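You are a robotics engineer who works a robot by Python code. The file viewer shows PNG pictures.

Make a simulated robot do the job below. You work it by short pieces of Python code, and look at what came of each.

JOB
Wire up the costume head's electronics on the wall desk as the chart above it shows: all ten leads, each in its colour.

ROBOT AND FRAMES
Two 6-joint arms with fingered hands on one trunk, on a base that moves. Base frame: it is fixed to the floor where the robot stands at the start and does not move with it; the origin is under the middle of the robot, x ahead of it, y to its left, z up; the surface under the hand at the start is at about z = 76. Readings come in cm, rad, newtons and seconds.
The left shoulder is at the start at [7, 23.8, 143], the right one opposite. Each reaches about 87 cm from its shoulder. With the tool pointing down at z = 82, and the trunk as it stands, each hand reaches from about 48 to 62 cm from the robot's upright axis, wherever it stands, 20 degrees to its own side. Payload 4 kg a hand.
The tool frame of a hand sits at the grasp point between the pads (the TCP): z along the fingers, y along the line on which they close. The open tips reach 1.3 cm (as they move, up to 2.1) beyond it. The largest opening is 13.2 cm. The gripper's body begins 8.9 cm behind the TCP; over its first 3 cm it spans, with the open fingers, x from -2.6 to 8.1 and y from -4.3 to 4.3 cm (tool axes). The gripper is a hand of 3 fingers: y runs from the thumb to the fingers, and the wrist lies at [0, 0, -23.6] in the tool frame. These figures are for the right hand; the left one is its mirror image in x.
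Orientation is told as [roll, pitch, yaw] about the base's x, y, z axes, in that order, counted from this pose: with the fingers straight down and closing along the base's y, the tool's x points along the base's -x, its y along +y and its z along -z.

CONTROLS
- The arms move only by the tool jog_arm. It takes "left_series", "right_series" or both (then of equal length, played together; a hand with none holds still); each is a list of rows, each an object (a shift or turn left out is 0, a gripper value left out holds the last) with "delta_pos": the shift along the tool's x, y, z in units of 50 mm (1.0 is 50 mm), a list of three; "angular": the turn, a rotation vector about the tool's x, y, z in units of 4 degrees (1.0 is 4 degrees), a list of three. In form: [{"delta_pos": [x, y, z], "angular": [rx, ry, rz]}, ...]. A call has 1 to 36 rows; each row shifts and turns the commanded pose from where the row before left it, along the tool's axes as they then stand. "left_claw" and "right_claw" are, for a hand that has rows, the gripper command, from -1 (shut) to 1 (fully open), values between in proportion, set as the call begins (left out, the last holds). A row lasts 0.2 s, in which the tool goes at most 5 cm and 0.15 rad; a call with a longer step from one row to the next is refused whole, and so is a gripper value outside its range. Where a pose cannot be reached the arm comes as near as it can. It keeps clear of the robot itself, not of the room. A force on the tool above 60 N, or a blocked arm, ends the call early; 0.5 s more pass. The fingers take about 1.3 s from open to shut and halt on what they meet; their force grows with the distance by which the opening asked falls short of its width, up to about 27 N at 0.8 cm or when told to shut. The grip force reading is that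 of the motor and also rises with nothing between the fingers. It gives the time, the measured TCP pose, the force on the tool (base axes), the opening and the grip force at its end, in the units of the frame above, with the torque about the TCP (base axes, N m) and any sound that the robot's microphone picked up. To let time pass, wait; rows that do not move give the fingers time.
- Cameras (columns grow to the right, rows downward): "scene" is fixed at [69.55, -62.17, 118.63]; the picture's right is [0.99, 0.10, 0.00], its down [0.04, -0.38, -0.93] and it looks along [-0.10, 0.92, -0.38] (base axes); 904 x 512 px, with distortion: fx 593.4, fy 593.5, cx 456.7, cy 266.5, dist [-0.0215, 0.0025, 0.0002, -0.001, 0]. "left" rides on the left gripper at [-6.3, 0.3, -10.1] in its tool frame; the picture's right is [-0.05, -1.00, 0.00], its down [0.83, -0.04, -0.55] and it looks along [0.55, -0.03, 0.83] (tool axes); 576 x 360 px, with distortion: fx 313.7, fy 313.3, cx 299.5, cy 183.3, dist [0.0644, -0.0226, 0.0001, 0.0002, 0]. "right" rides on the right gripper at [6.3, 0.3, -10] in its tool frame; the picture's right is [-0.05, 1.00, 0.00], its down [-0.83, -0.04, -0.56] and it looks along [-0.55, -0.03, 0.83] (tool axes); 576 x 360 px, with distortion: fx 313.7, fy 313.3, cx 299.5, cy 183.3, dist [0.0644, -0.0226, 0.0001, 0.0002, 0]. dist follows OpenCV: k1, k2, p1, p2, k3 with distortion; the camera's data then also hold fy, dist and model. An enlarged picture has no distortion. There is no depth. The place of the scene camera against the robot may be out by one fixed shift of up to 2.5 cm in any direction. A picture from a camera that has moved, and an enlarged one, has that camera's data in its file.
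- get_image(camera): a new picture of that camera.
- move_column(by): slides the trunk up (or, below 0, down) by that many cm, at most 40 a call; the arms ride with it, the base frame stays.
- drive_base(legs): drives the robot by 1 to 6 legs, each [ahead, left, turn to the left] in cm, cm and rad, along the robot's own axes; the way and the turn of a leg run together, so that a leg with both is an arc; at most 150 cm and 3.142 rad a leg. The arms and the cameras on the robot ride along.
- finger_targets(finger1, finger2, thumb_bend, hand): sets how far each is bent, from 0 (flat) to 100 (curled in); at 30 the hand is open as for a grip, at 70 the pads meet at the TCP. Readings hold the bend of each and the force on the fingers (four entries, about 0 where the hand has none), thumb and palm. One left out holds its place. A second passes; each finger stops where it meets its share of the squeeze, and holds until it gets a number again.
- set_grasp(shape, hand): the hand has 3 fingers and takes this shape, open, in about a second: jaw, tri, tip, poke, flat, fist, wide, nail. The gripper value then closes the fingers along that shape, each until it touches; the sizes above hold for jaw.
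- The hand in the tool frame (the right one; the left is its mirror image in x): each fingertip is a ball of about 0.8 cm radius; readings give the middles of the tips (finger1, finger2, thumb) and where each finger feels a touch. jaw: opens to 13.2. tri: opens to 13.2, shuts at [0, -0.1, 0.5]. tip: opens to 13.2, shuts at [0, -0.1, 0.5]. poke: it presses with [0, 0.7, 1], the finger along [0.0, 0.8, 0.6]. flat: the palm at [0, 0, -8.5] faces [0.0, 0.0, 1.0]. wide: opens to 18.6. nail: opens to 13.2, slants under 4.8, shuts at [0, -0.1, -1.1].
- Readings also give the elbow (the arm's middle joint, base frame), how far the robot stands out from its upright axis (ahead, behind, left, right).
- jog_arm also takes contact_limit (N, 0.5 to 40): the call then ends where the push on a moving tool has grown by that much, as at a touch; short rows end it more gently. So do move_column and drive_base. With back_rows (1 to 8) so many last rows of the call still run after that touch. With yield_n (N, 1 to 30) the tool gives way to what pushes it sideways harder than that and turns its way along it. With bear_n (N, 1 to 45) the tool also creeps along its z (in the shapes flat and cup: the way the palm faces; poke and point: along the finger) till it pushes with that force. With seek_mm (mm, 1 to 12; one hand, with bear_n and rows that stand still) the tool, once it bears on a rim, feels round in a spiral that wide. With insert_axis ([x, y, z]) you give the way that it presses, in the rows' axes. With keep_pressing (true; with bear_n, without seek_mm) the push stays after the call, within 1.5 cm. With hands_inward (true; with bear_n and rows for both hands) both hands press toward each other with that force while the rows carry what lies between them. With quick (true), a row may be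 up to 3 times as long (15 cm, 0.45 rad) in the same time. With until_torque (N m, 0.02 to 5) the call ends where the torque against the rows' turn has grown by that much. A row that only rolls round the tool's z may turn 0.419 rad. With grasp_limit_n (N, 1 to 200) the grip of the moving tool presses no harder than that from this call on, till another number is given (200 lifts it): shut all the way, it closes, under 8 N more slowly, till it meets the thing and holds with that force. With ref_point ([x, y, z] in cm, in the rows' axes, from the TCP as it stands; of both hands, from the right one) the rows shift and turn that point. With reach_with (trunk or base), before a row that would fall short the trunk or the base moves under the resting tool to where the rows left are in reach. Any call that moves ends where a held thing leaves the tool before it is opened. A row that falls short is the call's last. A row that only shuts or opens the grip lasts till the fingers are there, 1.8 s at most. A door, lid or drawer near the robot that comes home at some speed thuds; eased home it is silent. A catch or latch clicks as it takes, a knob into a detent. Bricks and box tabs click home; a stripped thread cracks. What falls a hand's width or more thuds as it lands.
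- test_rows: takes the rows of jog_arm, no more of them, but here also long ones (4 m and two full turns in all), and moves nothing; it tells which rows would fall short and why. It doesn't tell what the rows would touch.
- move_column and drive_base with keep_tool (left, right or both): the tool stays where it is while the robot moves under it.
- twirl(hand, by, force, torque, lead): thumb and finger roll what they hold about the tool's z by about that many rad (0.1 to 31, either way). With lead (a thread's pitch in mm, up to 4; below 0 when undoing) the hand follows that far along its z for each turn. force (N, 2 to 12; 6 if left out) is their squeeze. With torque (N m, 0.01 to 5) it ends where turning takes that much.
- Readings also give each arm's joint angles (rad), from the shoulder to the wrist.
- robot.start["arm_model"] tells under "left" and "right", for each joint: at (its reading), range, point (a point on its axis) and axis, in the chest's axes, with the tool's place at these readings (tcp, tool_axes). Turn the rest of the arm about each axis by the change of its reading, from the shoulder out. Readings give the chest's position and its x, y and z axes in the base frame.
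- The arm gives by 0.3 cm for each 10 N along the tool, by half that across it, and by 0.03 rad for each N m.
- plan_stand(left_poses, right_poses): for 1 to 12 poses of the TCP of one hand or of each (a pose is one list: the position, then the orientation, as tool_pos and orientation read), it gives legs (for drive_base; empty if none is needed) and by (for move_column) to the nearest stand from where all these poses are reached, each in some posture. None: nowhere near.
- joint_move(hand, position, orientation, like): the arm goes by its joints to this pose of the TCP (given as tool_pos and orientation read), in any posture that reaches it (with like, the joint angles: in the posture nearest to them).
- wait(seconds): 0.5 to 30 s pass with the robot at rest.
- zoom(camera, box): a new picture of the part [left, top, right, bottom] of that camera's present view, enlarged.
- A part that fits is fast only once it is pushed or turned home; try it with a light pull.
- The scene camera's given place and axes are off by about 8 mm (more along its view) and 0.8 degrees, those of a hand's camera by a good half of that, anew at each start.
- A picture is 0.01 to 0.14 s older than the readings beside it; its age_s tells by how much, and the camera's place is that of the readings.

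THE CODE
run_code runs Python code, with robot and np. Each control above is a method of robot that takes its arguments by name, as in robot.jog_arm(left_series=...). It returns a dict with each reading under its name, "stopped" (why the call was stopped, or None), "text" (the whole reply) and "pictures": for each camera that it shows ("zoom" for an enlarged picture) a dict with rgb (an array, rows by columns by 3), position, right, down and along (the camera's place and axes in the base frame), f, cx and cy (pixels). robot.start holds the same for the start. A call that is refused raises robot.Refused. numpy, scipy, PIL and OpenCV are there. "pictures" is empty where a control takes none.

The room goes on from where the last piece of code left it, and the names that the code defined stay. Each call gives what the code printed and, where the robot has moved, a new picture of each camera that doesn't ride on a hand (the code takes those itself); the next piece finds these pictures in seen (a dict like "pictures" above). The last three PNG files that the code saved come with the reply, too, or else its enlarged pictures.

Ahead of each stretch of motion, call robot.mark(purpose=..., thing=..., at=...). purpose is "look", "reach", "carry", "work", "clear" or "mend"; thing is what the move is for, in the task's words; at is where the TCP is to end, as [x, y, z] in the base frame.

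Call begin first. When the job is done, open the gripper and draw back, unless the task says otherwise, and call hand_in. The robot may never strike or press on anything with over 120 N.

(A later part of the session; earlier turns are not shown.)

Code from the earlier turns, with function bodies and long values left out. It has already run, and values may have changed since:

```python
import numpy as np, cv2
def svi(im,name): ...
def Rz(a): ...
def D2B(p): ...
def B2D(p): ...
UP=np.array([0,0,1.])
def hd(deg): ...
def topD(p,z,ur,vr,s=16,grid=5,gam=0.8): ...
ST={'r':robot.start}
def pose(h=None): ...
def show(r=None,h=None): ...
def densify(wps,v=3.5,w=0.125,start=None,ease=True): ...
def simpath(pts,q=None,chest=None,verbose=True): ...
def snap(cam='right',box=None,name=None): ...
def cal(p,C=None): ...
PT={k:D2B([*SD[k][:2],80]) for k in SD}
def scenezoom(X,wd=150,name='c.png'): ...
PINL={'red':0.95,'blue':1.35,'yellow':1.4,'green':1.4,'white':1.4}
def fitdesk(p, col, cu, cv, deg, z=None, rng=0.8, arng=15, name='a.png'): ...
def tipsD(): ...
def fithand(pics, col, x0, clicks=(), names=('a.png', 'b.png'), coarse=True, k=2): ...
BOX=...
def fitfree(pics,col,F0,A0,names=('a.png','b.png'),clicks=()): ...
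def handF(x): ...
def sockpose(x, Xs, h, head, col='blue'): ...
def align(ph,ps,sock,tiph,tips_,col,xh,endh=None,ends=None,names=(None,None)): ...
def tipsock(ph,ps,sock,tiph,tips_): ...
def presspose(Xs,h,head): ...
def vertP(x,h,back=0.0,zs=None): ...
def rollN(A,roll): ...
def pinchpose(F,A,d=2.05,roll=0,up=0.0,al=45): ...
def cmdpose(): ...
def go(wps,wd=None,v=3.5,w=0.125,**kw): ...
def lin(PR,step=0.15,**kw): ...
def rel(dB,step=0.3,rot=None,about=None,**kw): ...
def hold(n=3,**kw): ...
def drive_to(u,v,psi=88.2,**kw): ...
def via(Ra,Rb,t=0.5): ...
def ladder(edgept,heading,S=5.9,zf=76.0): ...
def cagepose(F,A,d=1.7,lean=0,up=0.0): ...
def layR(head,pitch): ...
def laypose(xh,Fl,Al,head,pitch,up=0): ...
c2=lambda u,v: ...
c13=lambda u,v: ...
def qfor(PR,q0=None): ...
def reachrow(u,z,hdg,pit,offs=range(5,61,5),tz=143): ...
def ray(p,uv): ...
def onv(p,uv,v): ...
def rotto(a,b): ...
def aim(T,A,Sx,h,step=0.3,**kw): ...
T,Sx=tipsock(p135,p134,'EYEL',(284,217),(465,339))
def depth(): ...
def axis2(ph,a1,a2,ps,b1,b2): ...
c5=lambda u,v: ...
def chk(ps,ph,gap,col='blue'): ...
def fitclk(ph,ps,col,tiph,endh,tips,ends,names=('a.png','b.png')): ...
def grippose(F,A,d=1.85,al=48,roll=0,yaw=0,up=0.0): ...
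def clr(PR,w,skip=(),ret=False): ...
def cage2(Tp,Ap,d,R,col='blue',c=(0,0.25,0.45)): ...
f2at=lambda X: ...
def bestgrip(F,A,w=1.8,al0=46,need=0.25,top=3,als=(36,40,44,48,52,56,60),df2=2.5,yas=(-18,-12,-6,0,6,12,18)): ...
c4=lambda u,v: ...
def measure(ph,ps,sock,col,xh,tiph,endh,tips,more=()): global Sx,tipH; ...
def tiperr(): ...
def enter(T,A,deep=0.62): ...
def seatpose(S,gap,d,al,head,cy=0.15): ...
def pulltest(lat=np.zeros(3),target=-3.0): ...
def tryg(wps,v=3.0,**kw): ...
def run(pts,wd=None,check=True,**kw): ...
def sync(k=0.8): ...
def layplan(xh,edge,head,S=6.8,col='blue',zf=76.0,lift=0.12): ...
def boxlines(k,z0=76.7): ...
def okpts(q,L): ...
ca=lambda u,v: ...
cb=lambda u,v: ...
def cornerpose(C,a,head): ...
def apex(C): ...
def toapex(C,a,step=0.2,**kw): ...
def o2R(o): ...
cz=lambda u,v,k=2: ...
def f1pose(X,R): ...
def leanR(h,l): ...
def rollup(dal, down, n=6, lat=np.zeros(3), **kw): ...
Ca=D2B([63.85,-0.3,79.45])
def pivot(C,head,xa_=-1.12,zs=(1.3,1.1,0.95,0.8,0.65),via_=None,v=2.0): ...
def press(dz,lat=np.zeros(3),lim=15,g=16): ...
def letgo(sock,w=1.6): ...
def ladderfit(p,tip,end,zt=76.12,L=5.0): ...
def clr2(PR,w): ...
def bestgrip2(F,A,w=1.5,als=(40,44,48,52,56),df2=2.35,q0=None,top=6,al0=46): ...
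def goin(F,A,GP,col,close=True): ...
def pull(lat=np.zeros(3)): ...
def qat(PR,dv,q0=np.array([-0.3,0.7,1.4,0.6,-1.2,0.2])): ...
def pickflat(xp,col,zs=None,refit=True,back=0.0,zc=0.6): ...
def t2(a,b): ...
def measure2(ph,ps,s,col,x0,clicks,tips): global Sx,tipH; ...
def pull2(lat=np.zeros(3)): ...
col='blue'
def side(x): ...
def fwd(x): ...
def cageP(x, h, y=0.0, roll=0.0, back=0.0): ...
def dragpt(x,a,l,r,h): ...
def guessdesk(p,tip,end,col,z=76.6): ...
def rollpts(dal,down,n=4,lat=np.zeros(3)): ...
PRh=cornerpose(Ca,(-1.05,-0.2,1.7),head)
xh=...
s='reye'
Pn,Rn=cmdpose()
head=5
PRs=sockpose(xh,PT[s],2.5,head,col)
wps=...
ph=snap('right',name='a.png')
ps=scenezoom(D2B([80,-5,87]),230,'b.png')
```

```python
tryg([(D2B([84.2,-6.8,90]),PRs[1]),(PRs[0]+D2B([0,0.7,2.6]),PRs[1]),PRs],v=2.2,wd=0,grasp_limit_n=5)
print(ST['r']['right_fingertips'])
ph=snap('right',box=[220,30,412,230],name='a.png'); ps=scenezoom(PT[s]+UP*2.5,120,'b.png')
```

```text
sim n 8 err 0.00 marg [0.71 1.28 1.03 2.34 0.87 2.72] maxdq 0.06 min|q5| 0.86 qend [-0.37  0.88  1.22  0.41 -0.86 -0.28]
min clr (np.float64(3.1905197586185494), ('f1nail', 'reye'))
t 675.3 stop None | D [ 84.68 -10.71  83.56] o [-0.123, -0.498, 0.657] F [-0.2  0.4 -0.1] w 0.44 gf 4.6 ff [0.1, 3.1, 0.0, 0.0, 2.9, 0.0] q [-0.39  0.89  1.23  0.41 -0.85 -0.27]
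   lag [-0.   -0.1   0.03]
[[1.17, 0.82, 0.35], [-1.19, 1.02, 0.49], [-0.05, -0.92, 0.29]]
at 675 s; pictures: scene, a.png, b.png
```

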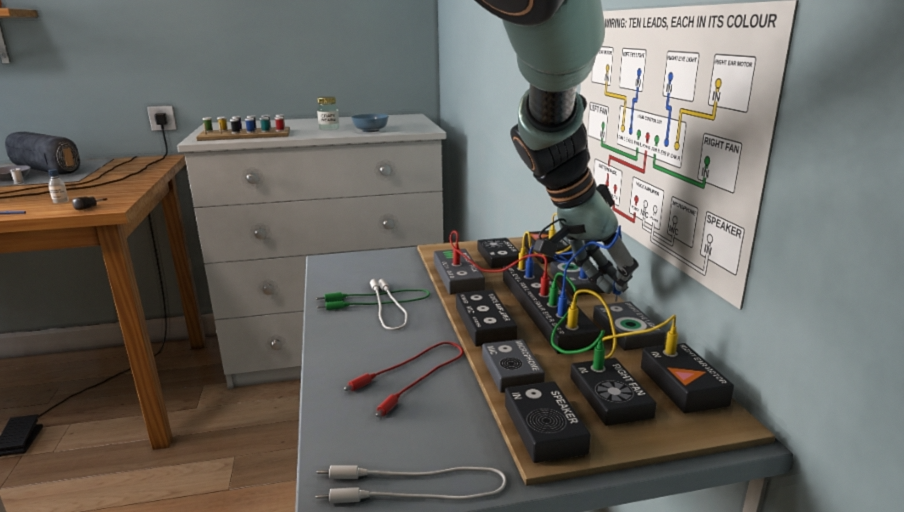

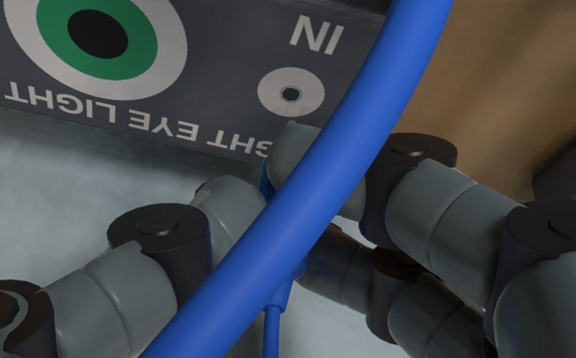

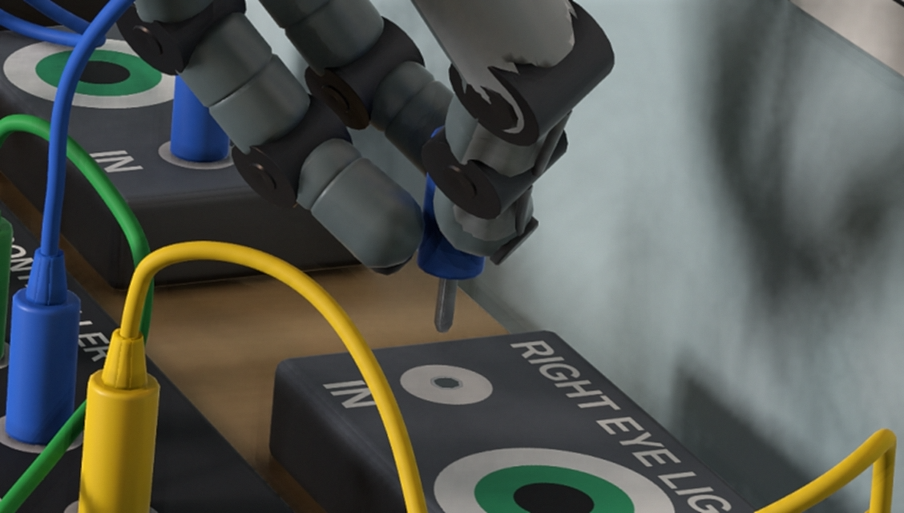

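```python
T,A,x2=measure(ph,ps,s,col,xh,(289,121),(273,308),(442,332))
if abs(x2[3]-xh[3])>7 or abs(x2[4]-xh[4])>6: raise RuntimeError('fit differs')
xh=x2
robot.mark(purpose='work',thing='blue plug into the right eye light',at=sockpose(xh,Sx,0,head,col)[0].round(1).tolist())
A2=A*0.75-UP*0.25;A2/=np.linalg.norm(A2)
d=enter(T,A2)
ph=snap('right'); ps=scenezoom(PT[s]+UP*1.5,80,'b.png');chk(ps,ph,1.4-d,col);print(ST['r']['right_fingertips'],ST['r'].get('right_touch'))
```

```text
tip-socket [-0.22 -0.04  1.14] [[290.5, 92.8], [445.9, 384.0]]
in hand [-0.19  0.29  0.76 29.31  6.66] score [np.float64(0.15), np.float64(0.28)] click 0.094
   tip s 0.37 dist 1.47 [ 1.18  0.49 -0.73]
   tip s -0.64 dist 1.10 [-0.69  0.81  0.28]
   tip s -0.48 dist 1.21 [ 0.37 -1.15 -0.05]
axis [-0.012  0.005 -1.   ] sock-PT [0.1  0.07 0.02]
t 676.5 stop None | D [ 84.84 -10.64  82.89] o [-0.129, -0.504, 0.66] F [-0.4 -0.2  0.2] w 0.44 gf 5.2 ff [0.0, 3.0, 0.0, 0.1, 2.9, 0.1] q [-0.35  0.85  1.18  0.38 -0.84 -0.3 ]
   lag [-0.04 -0.02  0.09]
   tip rel socket [-0.04  0.03  0.47]
t 678.2 stop None | D [ 84.81 -10.82  81.82] o [-0.129, -0.504, 0.66] F [-1.  -0.6  2.8] w 0.36 gf 4.8 ff [2.0, 3.8, 0.1, 0.0, 3.7, 0.0] q [-0.33  0.83  1.14  0.36 -0.82 -0.32]
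   lag [-0.07 -0.16  0.06]
   tip rel socket [-0.07 -0.15 -0.6 ]
[[1.17, 0.82, 0.35], [-1.19, 1.02, 0.49], [-0.05, -0.92, 0.29]] [[0.62, 0.63, 1.39], [-0.93, 0.7, 0.49], [-0.26, -0.42, 0.42]]
at 678 s; pictures: scene, a.png, b.png
```

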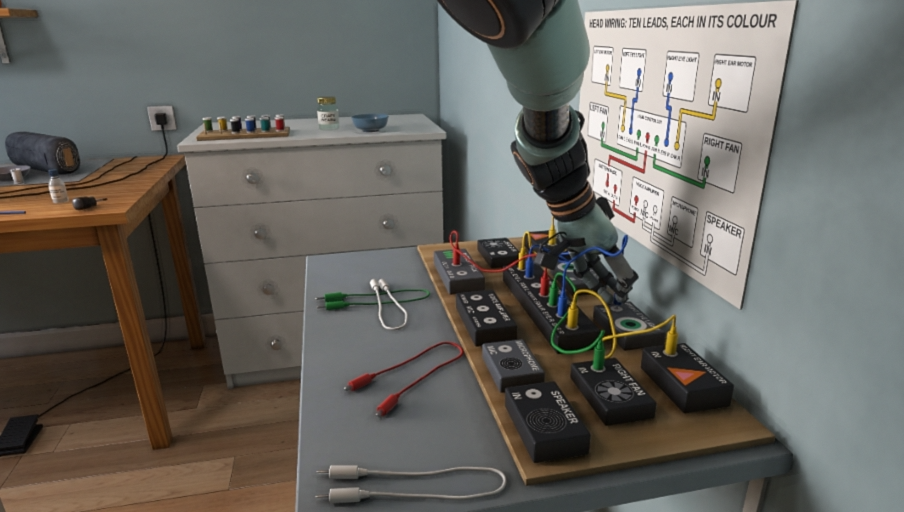

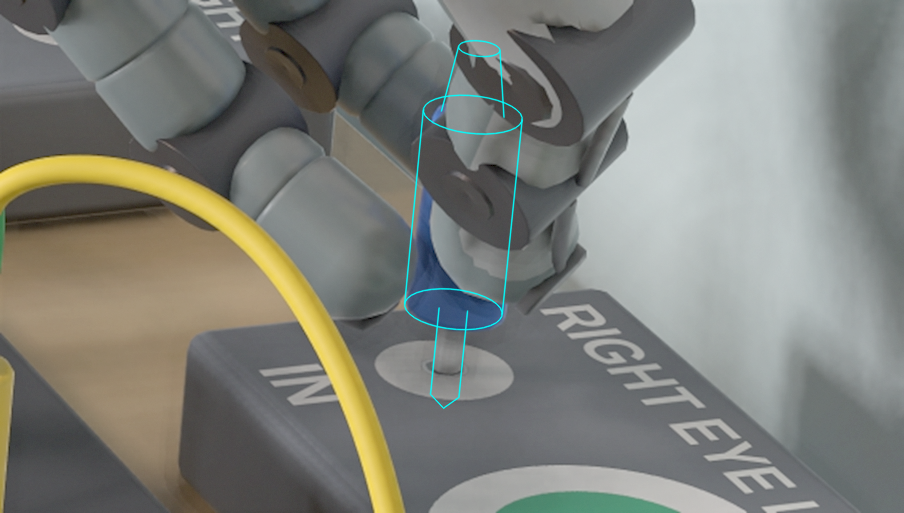

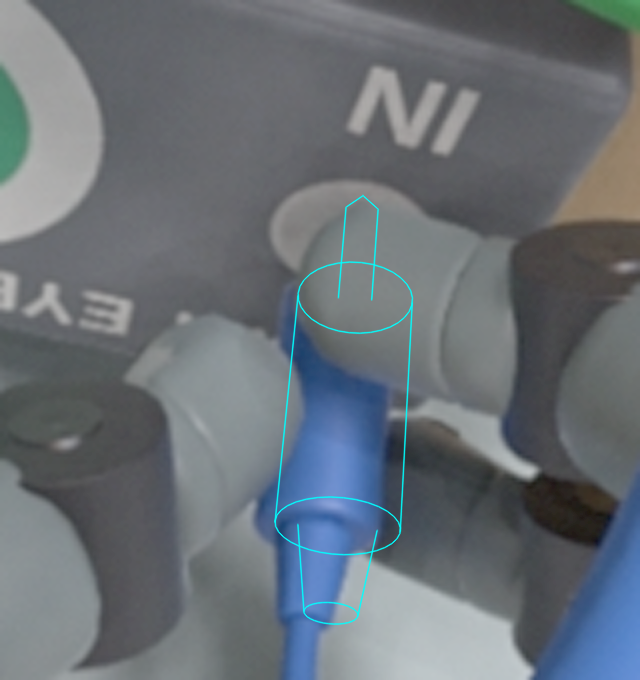

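```python
run(rollpts(8,0.3,n=3),wd=0,grasp_limit_n=8)
press(1.25,lat=D2B([0.15,0.0,0]),lim=16)
ph=snap('right'); ps=scenezoom(PT[s]+UP*1.5,80,'b.png');chk(ps,ph,0,col)
```

```text
t 679.2 stop None | D [ 84.87 -10.59  81.65] o [-0.092, -0.37, 0.645] F [-0.2 -0.8  4.3] w 0.32 gf 8.3 ff [0.1, 6.5, 0.0, 0.1, 6.8, 0.0] q [-0.28  0.87  1.06  0.63 -0.83 -0.54]
   lag [-0.03  0.06  0.07]
t 681.4 stop None | D [ 84.99 -10.75  80.96] o [-0.094, -0.374, 0.648] F [-0.6 -2.8 14.6] w 0.3 gf 16.5 ff [0.1, 13.8, 0.0, 0.0, 19.3, 0.0] q [-0.24  0.84  1.    0.61 -0.8  -0.58]
   lag [-0.06 -0.1   0.63]
[[1.16, 0.21, 0.24], [-1.18, 1.02, 0.48], [0.01, -0.66, 0.21]] [None, [-0.94, 0.83, 0.39], [-0.12, -0.18, 0.33]] [1.21766621 1.77766621 1.73766621]
at 681 s; pictures: scene, a.png, b.png
```

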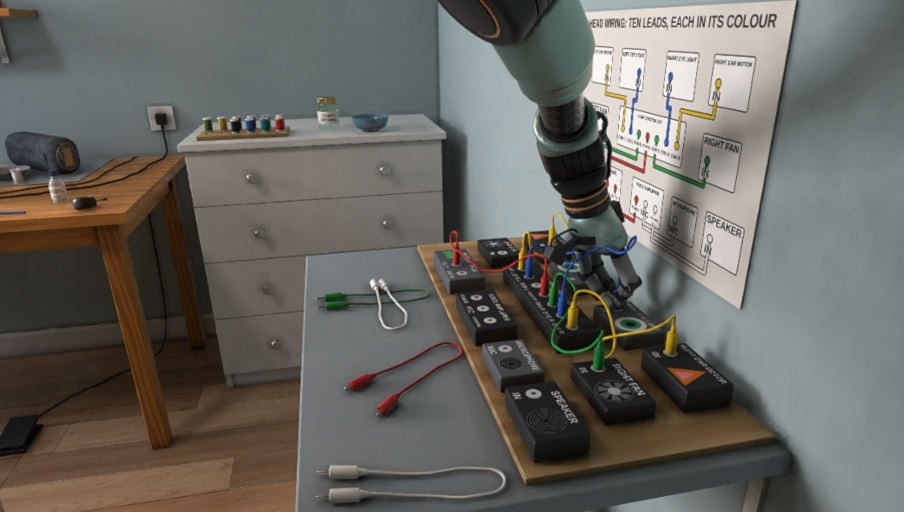

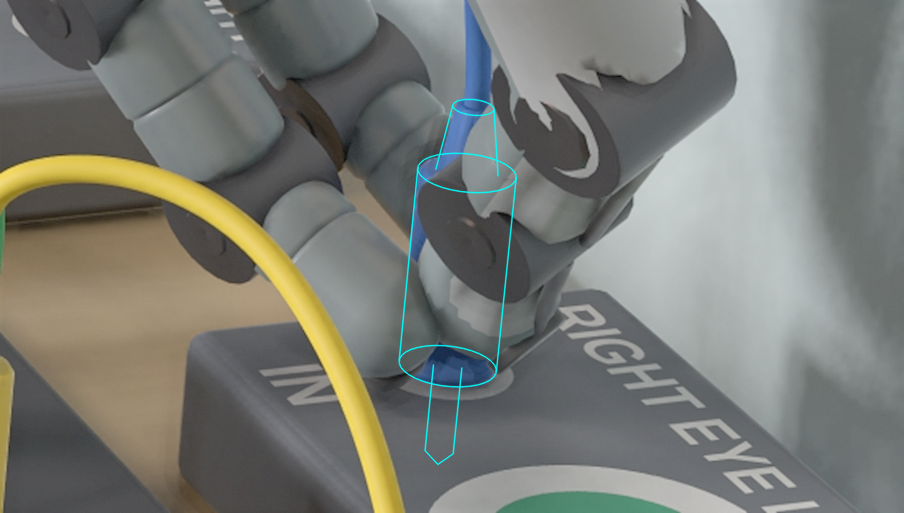

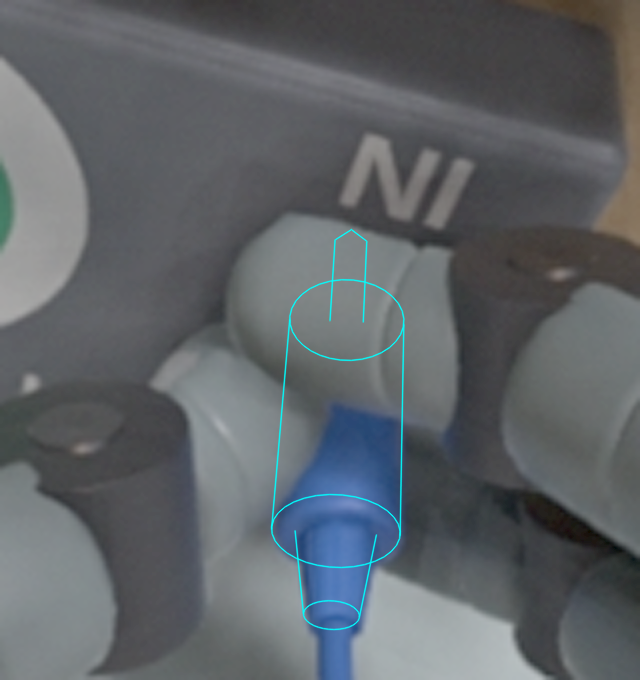

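```python
fz=pull2(D2B([-0.1,0,0]));print('pull',fz)
ph=snap('right'); ps=scenezoom(PT[s]+UP*1.5,80,'b.png');chk(ps,ph,0,col)
ps2=scenezoom(D2B([81,-11,86]),170,'b.png');snap('right',name='c.png');None
```

```text
t 682.5 stop None | D [ 84.91 -10.76  81.01] o [-0.094, -0.368, 0.646] F [-0.7 -0.3  0.2] w 0.07 gf 4.3 ff [0.1, 6.7, 0.0, 0.0, 7.1, 0.0] q [-0.26  0.85  1.03  0.63 -0.82 -0.56]
   lag [-0.04 -0.1  -0.31]
t 683.2 stop None | D [ 84.8  -10.69  81.17] o [-0.094, -0.365, 0.645] F [-0.9  0.8 -1.6] w 0.18 gf 6.8 ff [0.0, 3.0, 0.0, 0.0, 3.2, 0.0] q [-0.27  0.86  1.04  0.63 -0.82 -0.55]
   lag [-0.13  0.02 -0.12]
t 683.9 stop None | D [ 84.77 -10.73  81.21] o [-0.094, -0.365, 0.645] F [-0.3 -0.2 -4.1] w 0.05 gf 8.6 ff [0.0, 6.0, 0.0, 0.0, 6.7, 0.0] q [-0.27  0.86  1.04  0.63 -0.82 -0.55]
   lag [-0.16 -0.02 -0.16]
pull -4.1
at 684 s; pictures: scene, a.png, b.png, c.png
```

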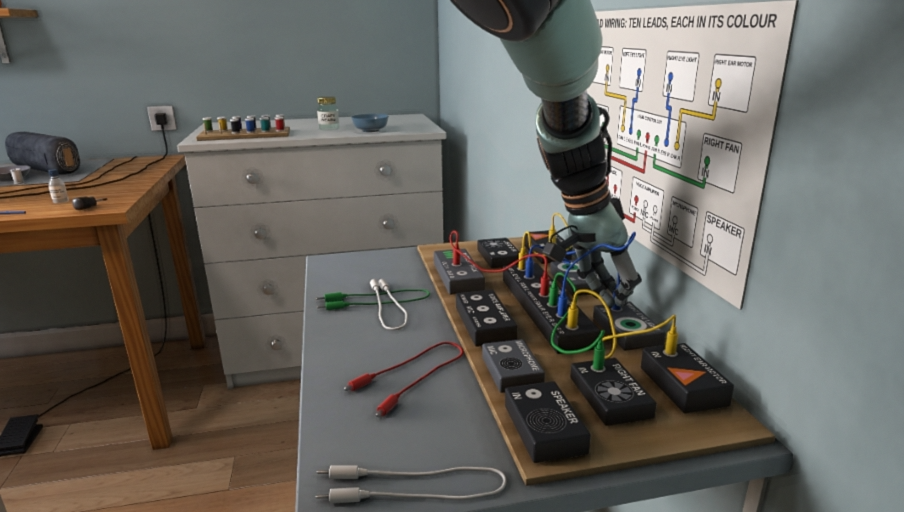

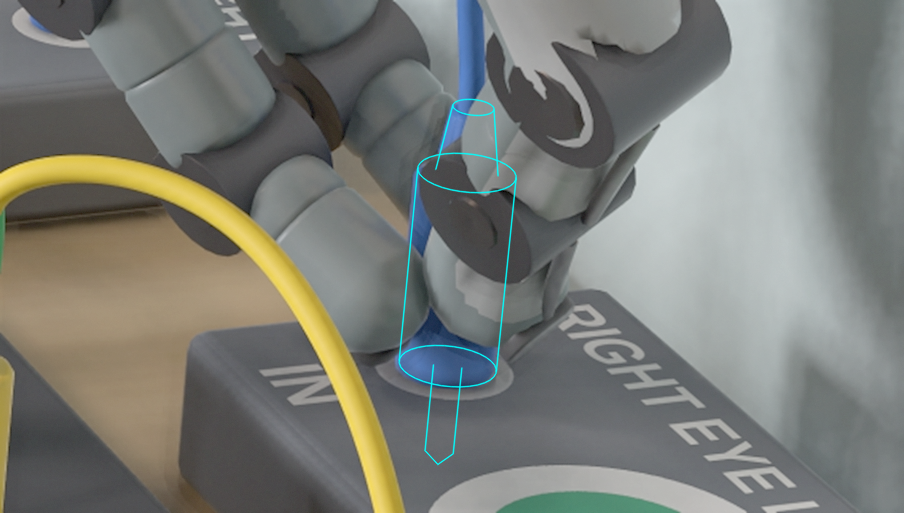

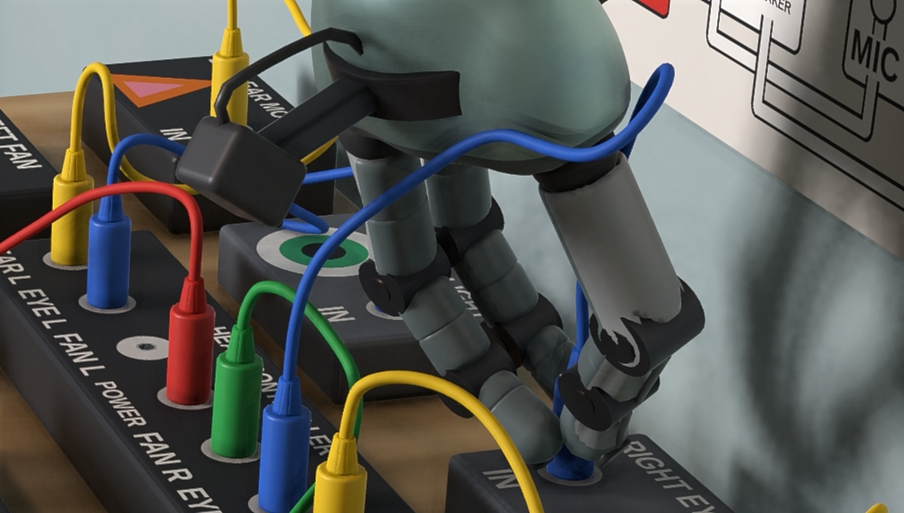

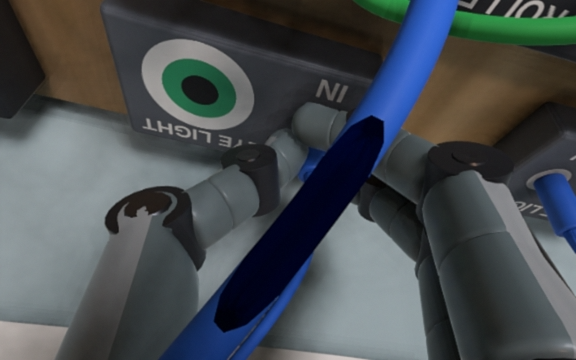

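```python
letgo(s,w=1.6)
Pn,Rn=cmdpose()
run([(Pn-Rn[:,2]*t+D2B([-0.3,0.04,0])*t,Rn) for t in (0.5,1.3,2.3,3.4)],wd=1.6)
Pn,Rn=cmdpose();print(B2D(Pn))
tryg([(Pn+D2B([-0.8,2.5,3.0]),Rn),(Pn+D2B([-1.5,6.0,7.5]),Rn),(Pn+D2B([-4,8.0,10.5]),Rn)],v=2.6,wd=1.6)
ps=scenezoom(D2B([79,-9,86]),220,'b.png')
```

```text
t 685.0 stop None | D [ 84.92 -10.57  81.29] o [-0.095, -0.365, 0.646] F [ 0.1 -0.1  0.1] w 1.49 gf 0.1 ff [0.0, 0.0, 0.0, 0.0, 0.0, 0.0] q [-0.27  0.86  1.04  0.63 -0.82 -0.55]
   lag [-0.01  0.14  0.07]
t 686.2 stop None | D [ 82.64 -10.87  84.44] o [-0.095, -0.365, 0.646] F [0.  1.  0.2] w 1.51 gf 0.2 ff [0.1, 0.1, 0.0, 0.1, 0.0, 0.0] q [-0.44  0.96  1.28  0.65 -0.88 -0.35]
   lag [-0.02 -0.28  0.02]
[ 82.6436867  -10.74267102  84.43021475]
sim n 7 err 0.00 marg [0.73 1.37 0.94 2.13 0.82 2.65] maxdq 0.06 min|q5| 0.92 qend [-0.37  1.14  1.57  0.74 -1.19 -0.19]
min clr (np.float64(4.836434834173804), ('f1_0', 'PPOWER'))
t 688.0 stop None | D [78.48 -2.68 94.91] o [-0.095, -0.365, 0.646] F [-0.4  0.3  0.3] w 1.51 gf 0.0 ff [0.0, 0.0, 0.0, 0.0, 0.0, 0.1] q [-0.4   1.17  1.59  0.75 -1.17 -0.17]
   lag [-0.16  0.06 -0.02]
at 688 s; pictures: scene, b.png
```

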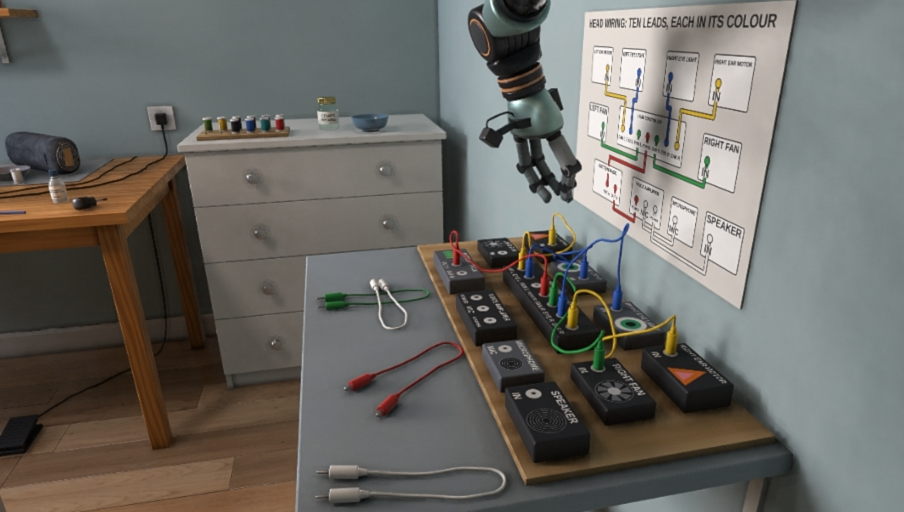

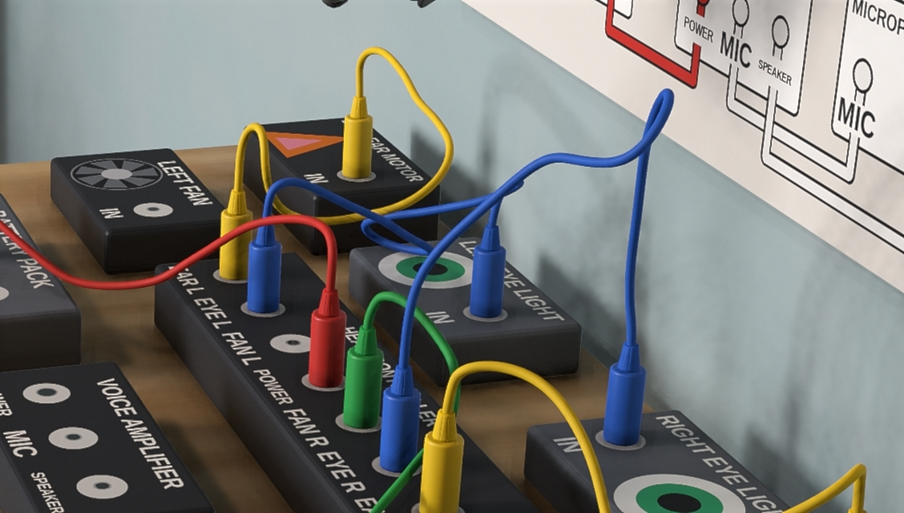

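```python
ps=scenezoom(D2B([53,10,76.6]),120,'a.png')
svi(topD(cal(ps),76.6,(42,64),(-5,20),s=35,grid=1),'b.png')
print([k for k in PINL])
```

```text
['red', 'blue', 'yellow', 'green', 'white']
at 688 s; pictures: a.png, b.png
```

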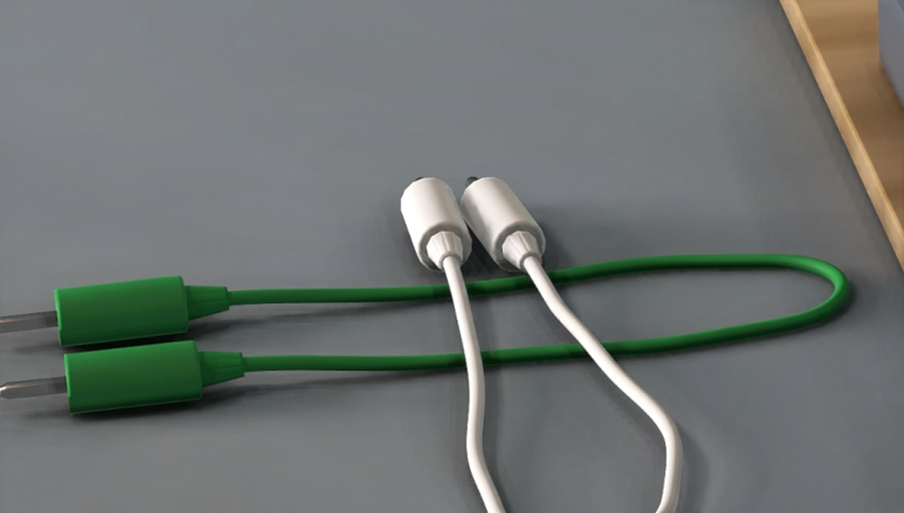

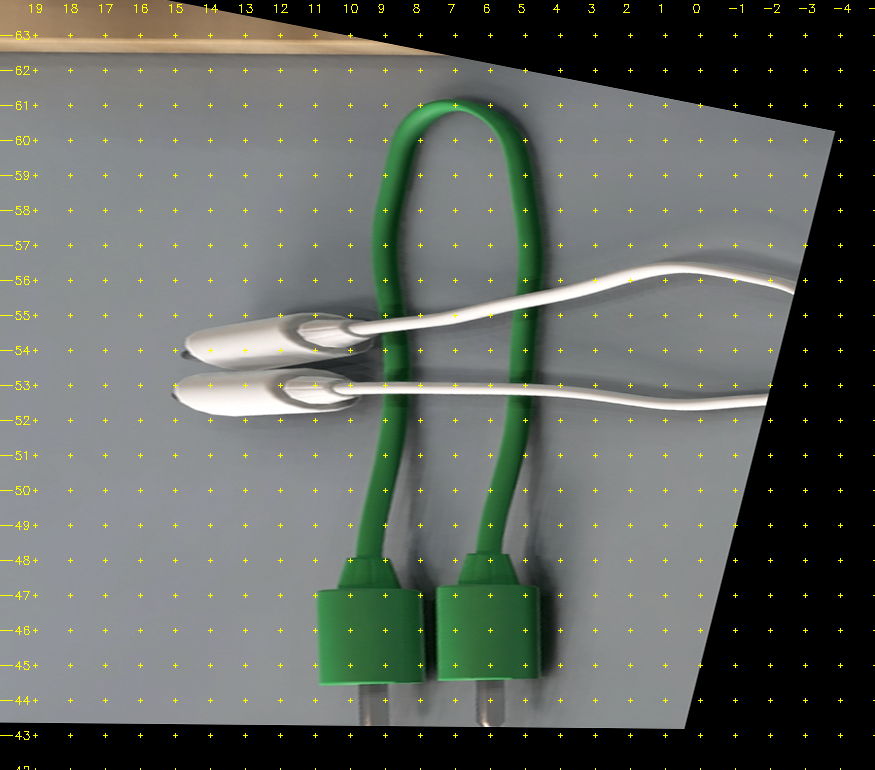

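```python
show()
col='white';xp=np.array([54.3,12.1,101.])
PRh=vertP(xp,5)
robot.mark(purpose='reach',thing='white lead: first plug',at=vertP(xp,0.9)[0].round(1).tolist())
drive_to(13.3,-28.0)
Pn,Rn=cmdpose()
wps=[(D2B([68,8,93.5]),via(Rn,PRh[1],0.35)),(D2B([57.5,11,87]),via(Rn,PRh[1],0.9)),PRh]
tryg(wps,v=3.4,wd=1.0)
ph=snap('right',name='a.png');ps=scenezoom(D2B([xp[0],xp[1],76.8]),90,'b.png')
svi(topD(cal(ph),76.6,(49,60),(6,18),s=60,grid=1),'c.png')
```

```text
t 688.0 stop None | D [78.48 -2.68 94.91] o [-0.095, -0.365, 0.646] F [-0.4  0.3  0.3] w 1.51 gf 0.0 ff [0.0, 0.0, 0.0, 0.0, 0.0, 0.1] q [-0.4   1.17  1.59  0.75 -1.17 -0.17]
base [ 13.4 -28.1   0. ] 88.1
t 689.7 stop None | D [78.67  4.75 94.85] o [-0.097, -0.366, 0.645] F [-0.4  0.  -0.1] w 1.51 gf 0.0 ff [0.0, 0.1, 0.1, 0.1, 0.1, 0.0] q [-0.4   1.17  1.59  0.75 -1.17 -0.17]
sim n 16 err 0.00 marg [0.81 0.79 0.87 2.16 0.38 1.74] maxdq 0.11 min|q5| 1.25 qend [ 0.03  0.39  1.35  0.39 -1.39  1.26]
min clr (np.float64(5.224532011180782), ('thnail', 'desk'))
t 694.0 stop None | D [54.39 11.98 81.57] o [0.001, 0.001, -1.066] F [ 0.   0.  -0.1] w 0.93 gf 0.1 ff [0.1, 0.1, 0.0, 0.0, 0.0, 0.0] q [ 0.02  0.39  1.36  0.4  -1.39  1.27]
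   lag [ 0.06 -0.13  0.1 ]
at 694 s; pictures: scene, a.png, b.png, c.png
```

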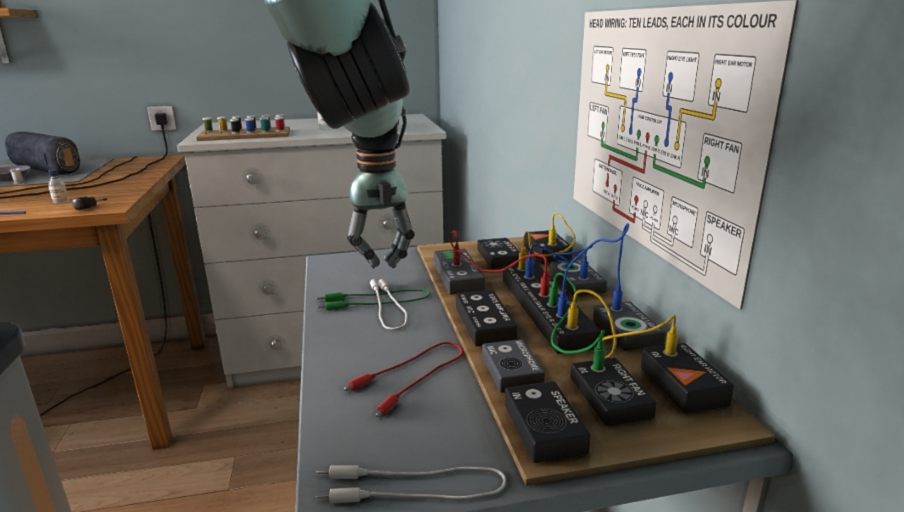

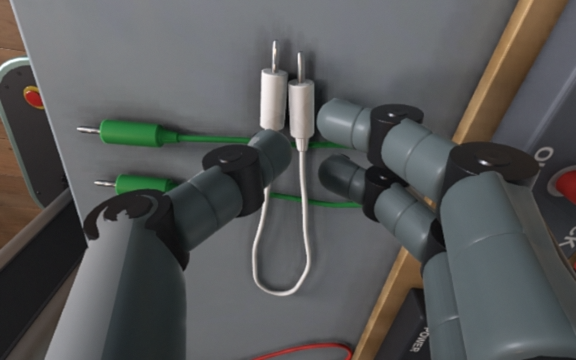

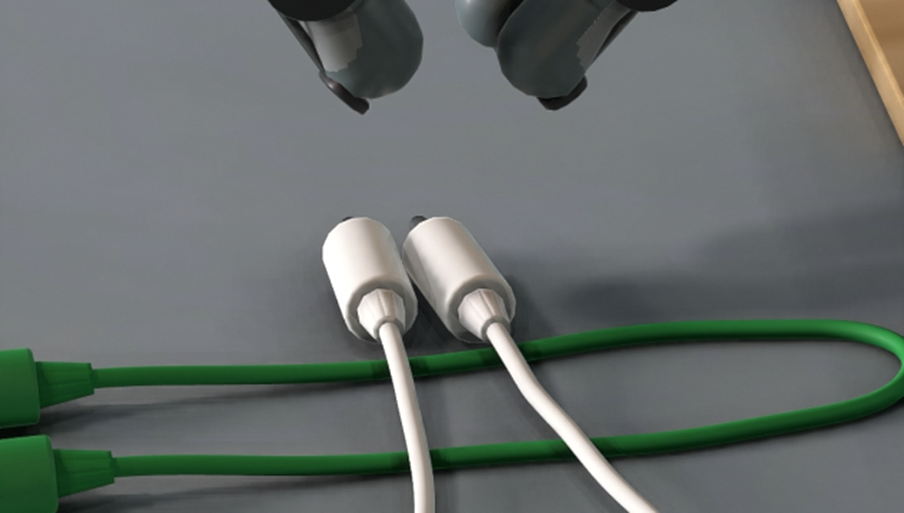

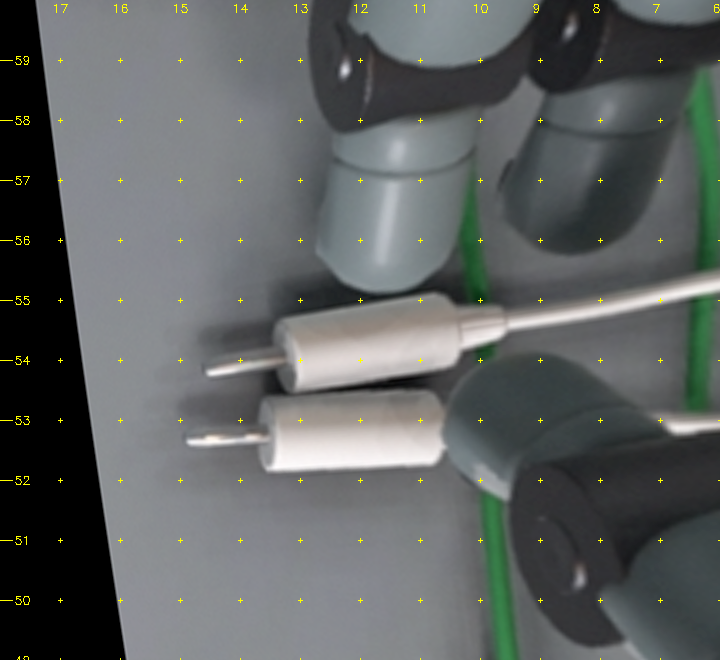

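```python
phz=snap('right',box=[220,20,380,170],name='b.png')
xl=fitdesk(phz,col,54.32,11.85,99,rng=0,arng=0,name='a.png')
if np.linalg.norm(xl[:2]-[54.32,11.85])>0.25 or abs(xl[2]-99)>5: xl=np.array([54.32,11.85,99.])
robot.mark(purpose='work',thing='white plug: slide it away from its twin',at=dragpt(xl,3.8,1.2,0,1.45)[0].round(1).tolist())
go([cageP(xl,2.6,0.35,9)],wd=0.25,v=1.2);print(tipsD())
e=B2D(cmdpose()[0]-pose()[0])[:2];xl2=xl.copy();xl2[:2]+=e*0.5
run([cageP(xl2,h,0.35,9) for h in (2.15,1.9,1.75,1.62,1.52,1.45)],contact_limit=1.8)
print(tipsD(),ST['r'].get('right_touch'),ST['r']['right_fingertips'])
ph=snap('right',box=[200,50,400,200],name='b.png');ps=scenezoom(D2B([xl[0],xl[1],76.8]),80,'c.png')
```

```text
plug centre [54.33 11.92 98.89] score 0.33
t 695.2 stop None | D [54.7  12.01 79.02] o [-0.158, -0.001, -1.1] F [ 0.   0.  -0.4] w 0.02 gf 5.4 ff [0.0, 0.0, 0.0, 0.0, 0.1, 0.0] q [ 0.11  0.43  1.13  0.59 -1.34  1.16]
   lag [-0.07  0.02 -0.04]
[[54.76 13.27 78.47]
 [55.14 10.86 78.42]
 [54.18 11.94 78.69]]
t 696.6 stop stopped in row 5 (right hand): the force on the tool changed by as much as was asked; the commanded pose now lies on the row's line, as far along as the tool got | D [54.74 11.96 78.47] o [-0.158, -0.001, -1.1] F [-0.3 -0.6  0.2] w 0.02 gf 5.3 ff [0.1, 0.0, 0.0, 0.0, 0.0, 0.0] q [ 0.12  0.42  1.09  0.59 -1.32  1.14]
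[[54.81 13.21 77.92]
 [55.19 10.8  77.87]
 [54.22 11.89 78.14]] None [[1.23, 0.34, 0.5], [-1.21, 0.35, 0.55], [0.01, -0.47, 0.41]]
at 697 s; pictures: scene, a.png, b.png, c.png
```

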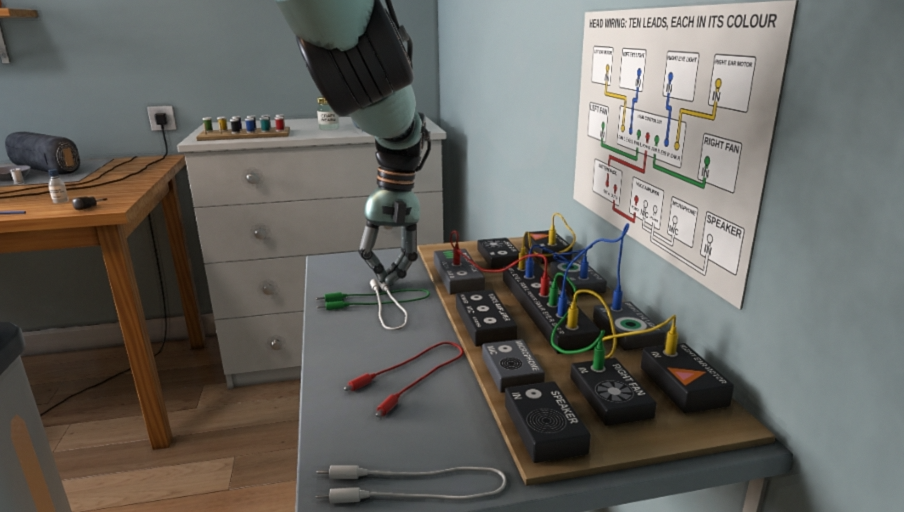

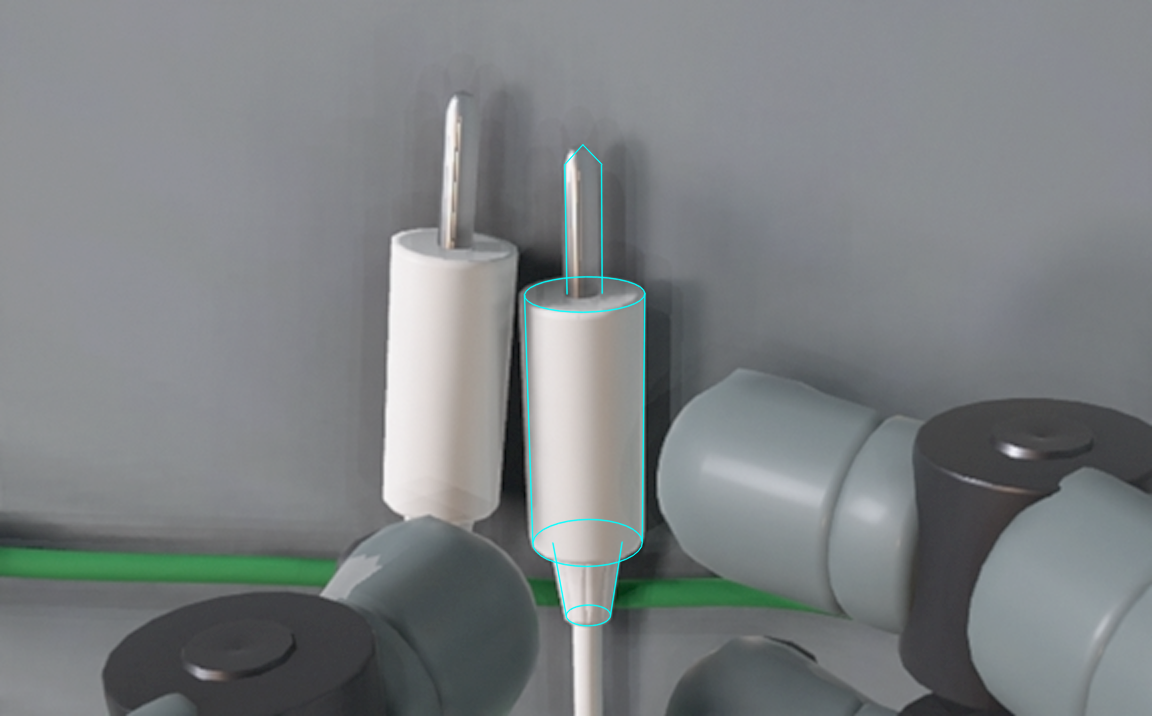

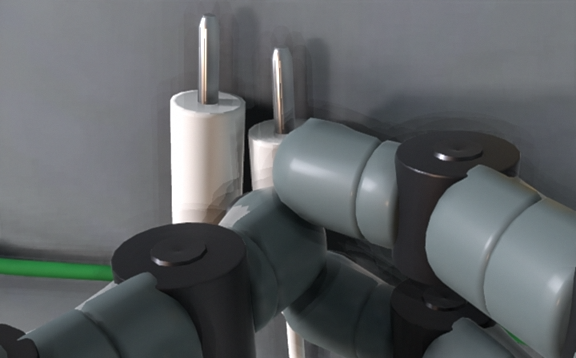

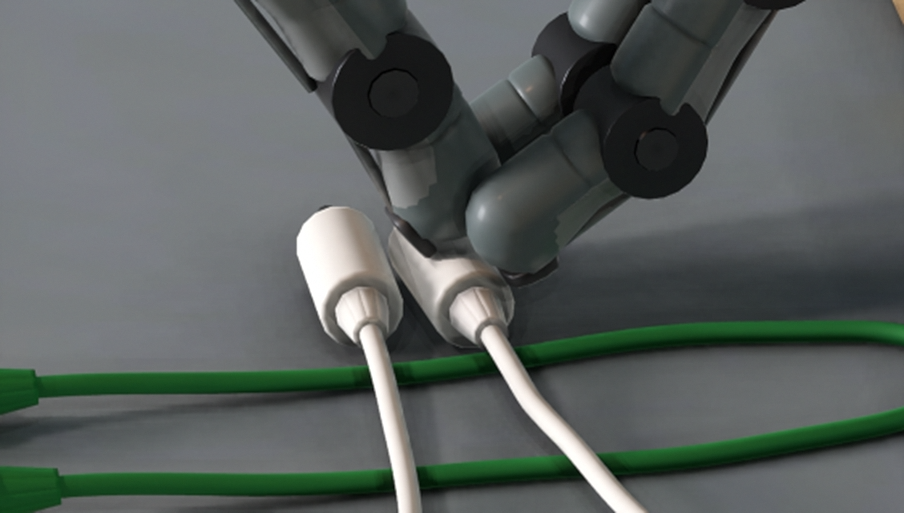

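```python
run([cageP(xl2,2.05,0.38,9)]*2,wd=0.38)
print(tipsD(),ST['r']['right_fingertips'])
run([cageP(xl2,h,0.38,9) for h in (1.85,1.72,1.6,1.5,1.42)],contact_limit=1.8)
print(tipsD(),ST['r'].get('right_touch'),ST['r']['right_fingertips'])
ph=snap('right',box=[200,50,400,200],name='b.png');ps=scenezoom(D2B([xl[0],xl[1],76.8]),80,'c.png')
```

```text
t 697.4 stop None | D [54.81 11.9  78.43] o [-0.156, -0.001, -1.1] F [-1.1  0.4  0. ] w 0.24 gf 0.0 ff [0.0, 0.0, 0.0, 0.0, 0.1, 0.0] q [ 0.12  0.42  1.09  0.59 -1.32  1.14]
   lag [-0.01 -0.1  -0.08]
[[55.42 13.21 77.84]
 [55.87 10.9  77.76]
 [53.79 11.73 78.16]] [[1.2, 0.89, 0.46], [-1.15, 0.99, 0.52], [0.0, -0.98, 0.43]]
t 698.8 stop stopped in row 4 (right hand): the force on the tool changed by as much as was asked; the commanded pose now lies on the row's line, as far along as the tool got | D [54.81 12.1  78.14] o [-0.158, -0.001, -1.1] F [-0.3 -0.3  1.1] w 0.36 gf 0.1 ff [0.0, 0.0, 0.0, 0.0, 1.1, 0.0] q [ 0.13  0.41  1.07  0.58 -1.31  1.13]
[[55.48 13.39 77.53]
 [55.93 11.13 77.5 ]
 [53.62 11.94 77.9 ]] [None, None, [0.05, -0.73, 1.09]] [[1.17, 0.95, 0.47], [-1.14, 1.04, 0.48], [0.02, -1.15, 0.43]]
at 699 s; pictures: scene, b.png, c.png
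```

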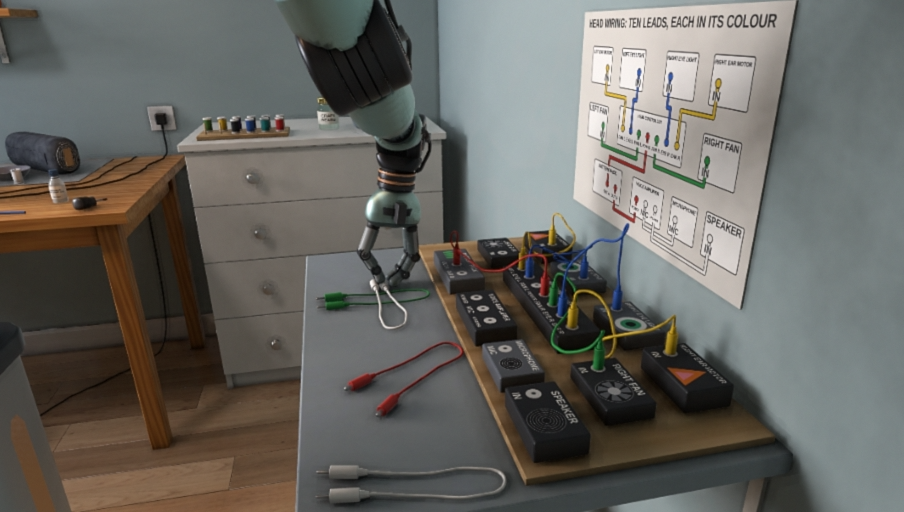

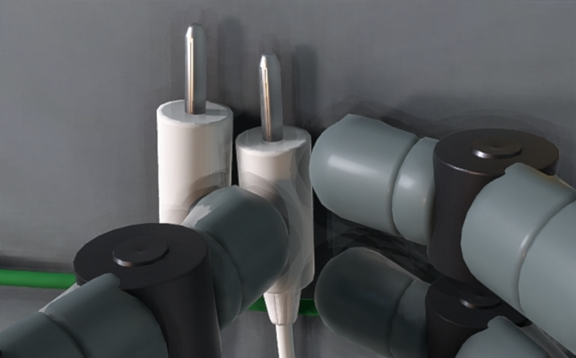

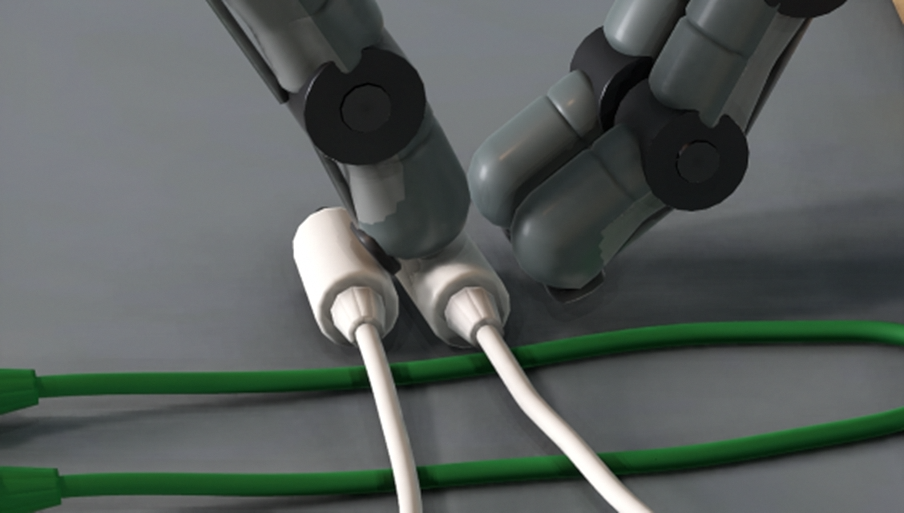

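```python
Pn,Rn=pose();f_=D2B([*fwd(xl),0]);s_=D2B([*side(xl),0])
run([(Pn+f_*a+s_*l-UP*dz,Rn) for a,l,dz in ((0.15,0.02,0.08),(0.7,0.15,0.11),(1.5,0.35,0.13),(2.4,0.58,0.14),(3.2,0.8,0.14),(3.8,0.98,0.14),(4.1,1.08,0.14))])
print(tipsD(),ST['r'].get('right_touch'),ST['r']['right_fingertips'])
ph=snap('right',box=[200,50,400,200],name='b.png');ps=scenezoom(D2B([54,14,76.8]),90,'c.png')
```

```text
t 701.3 stop None | D [55.25 16.15 77.89] o [-0.156, -0.001, -1.1] F [ 0.8  1.  -0.3] w 0.4 gf 0.1 ff [0.0, 0.1, 0.1, 0.0, 0.1, 0.0] q [ 0.31  0.38  0.84  0.53 -1.27  1.07]
   lag [ 0.01 -0.18 -0.11]
[[55.93 17.44 77.28]
 [56.37 15.17 77.26]
 [54.06 15.98 77.64]] None [[1.17, 0.95, 0.47], [-1.14, 1.04, 0.48], [0.02, -1.15, 0.43]]
at 701 s; pictures: scene, b.png, c.png
```

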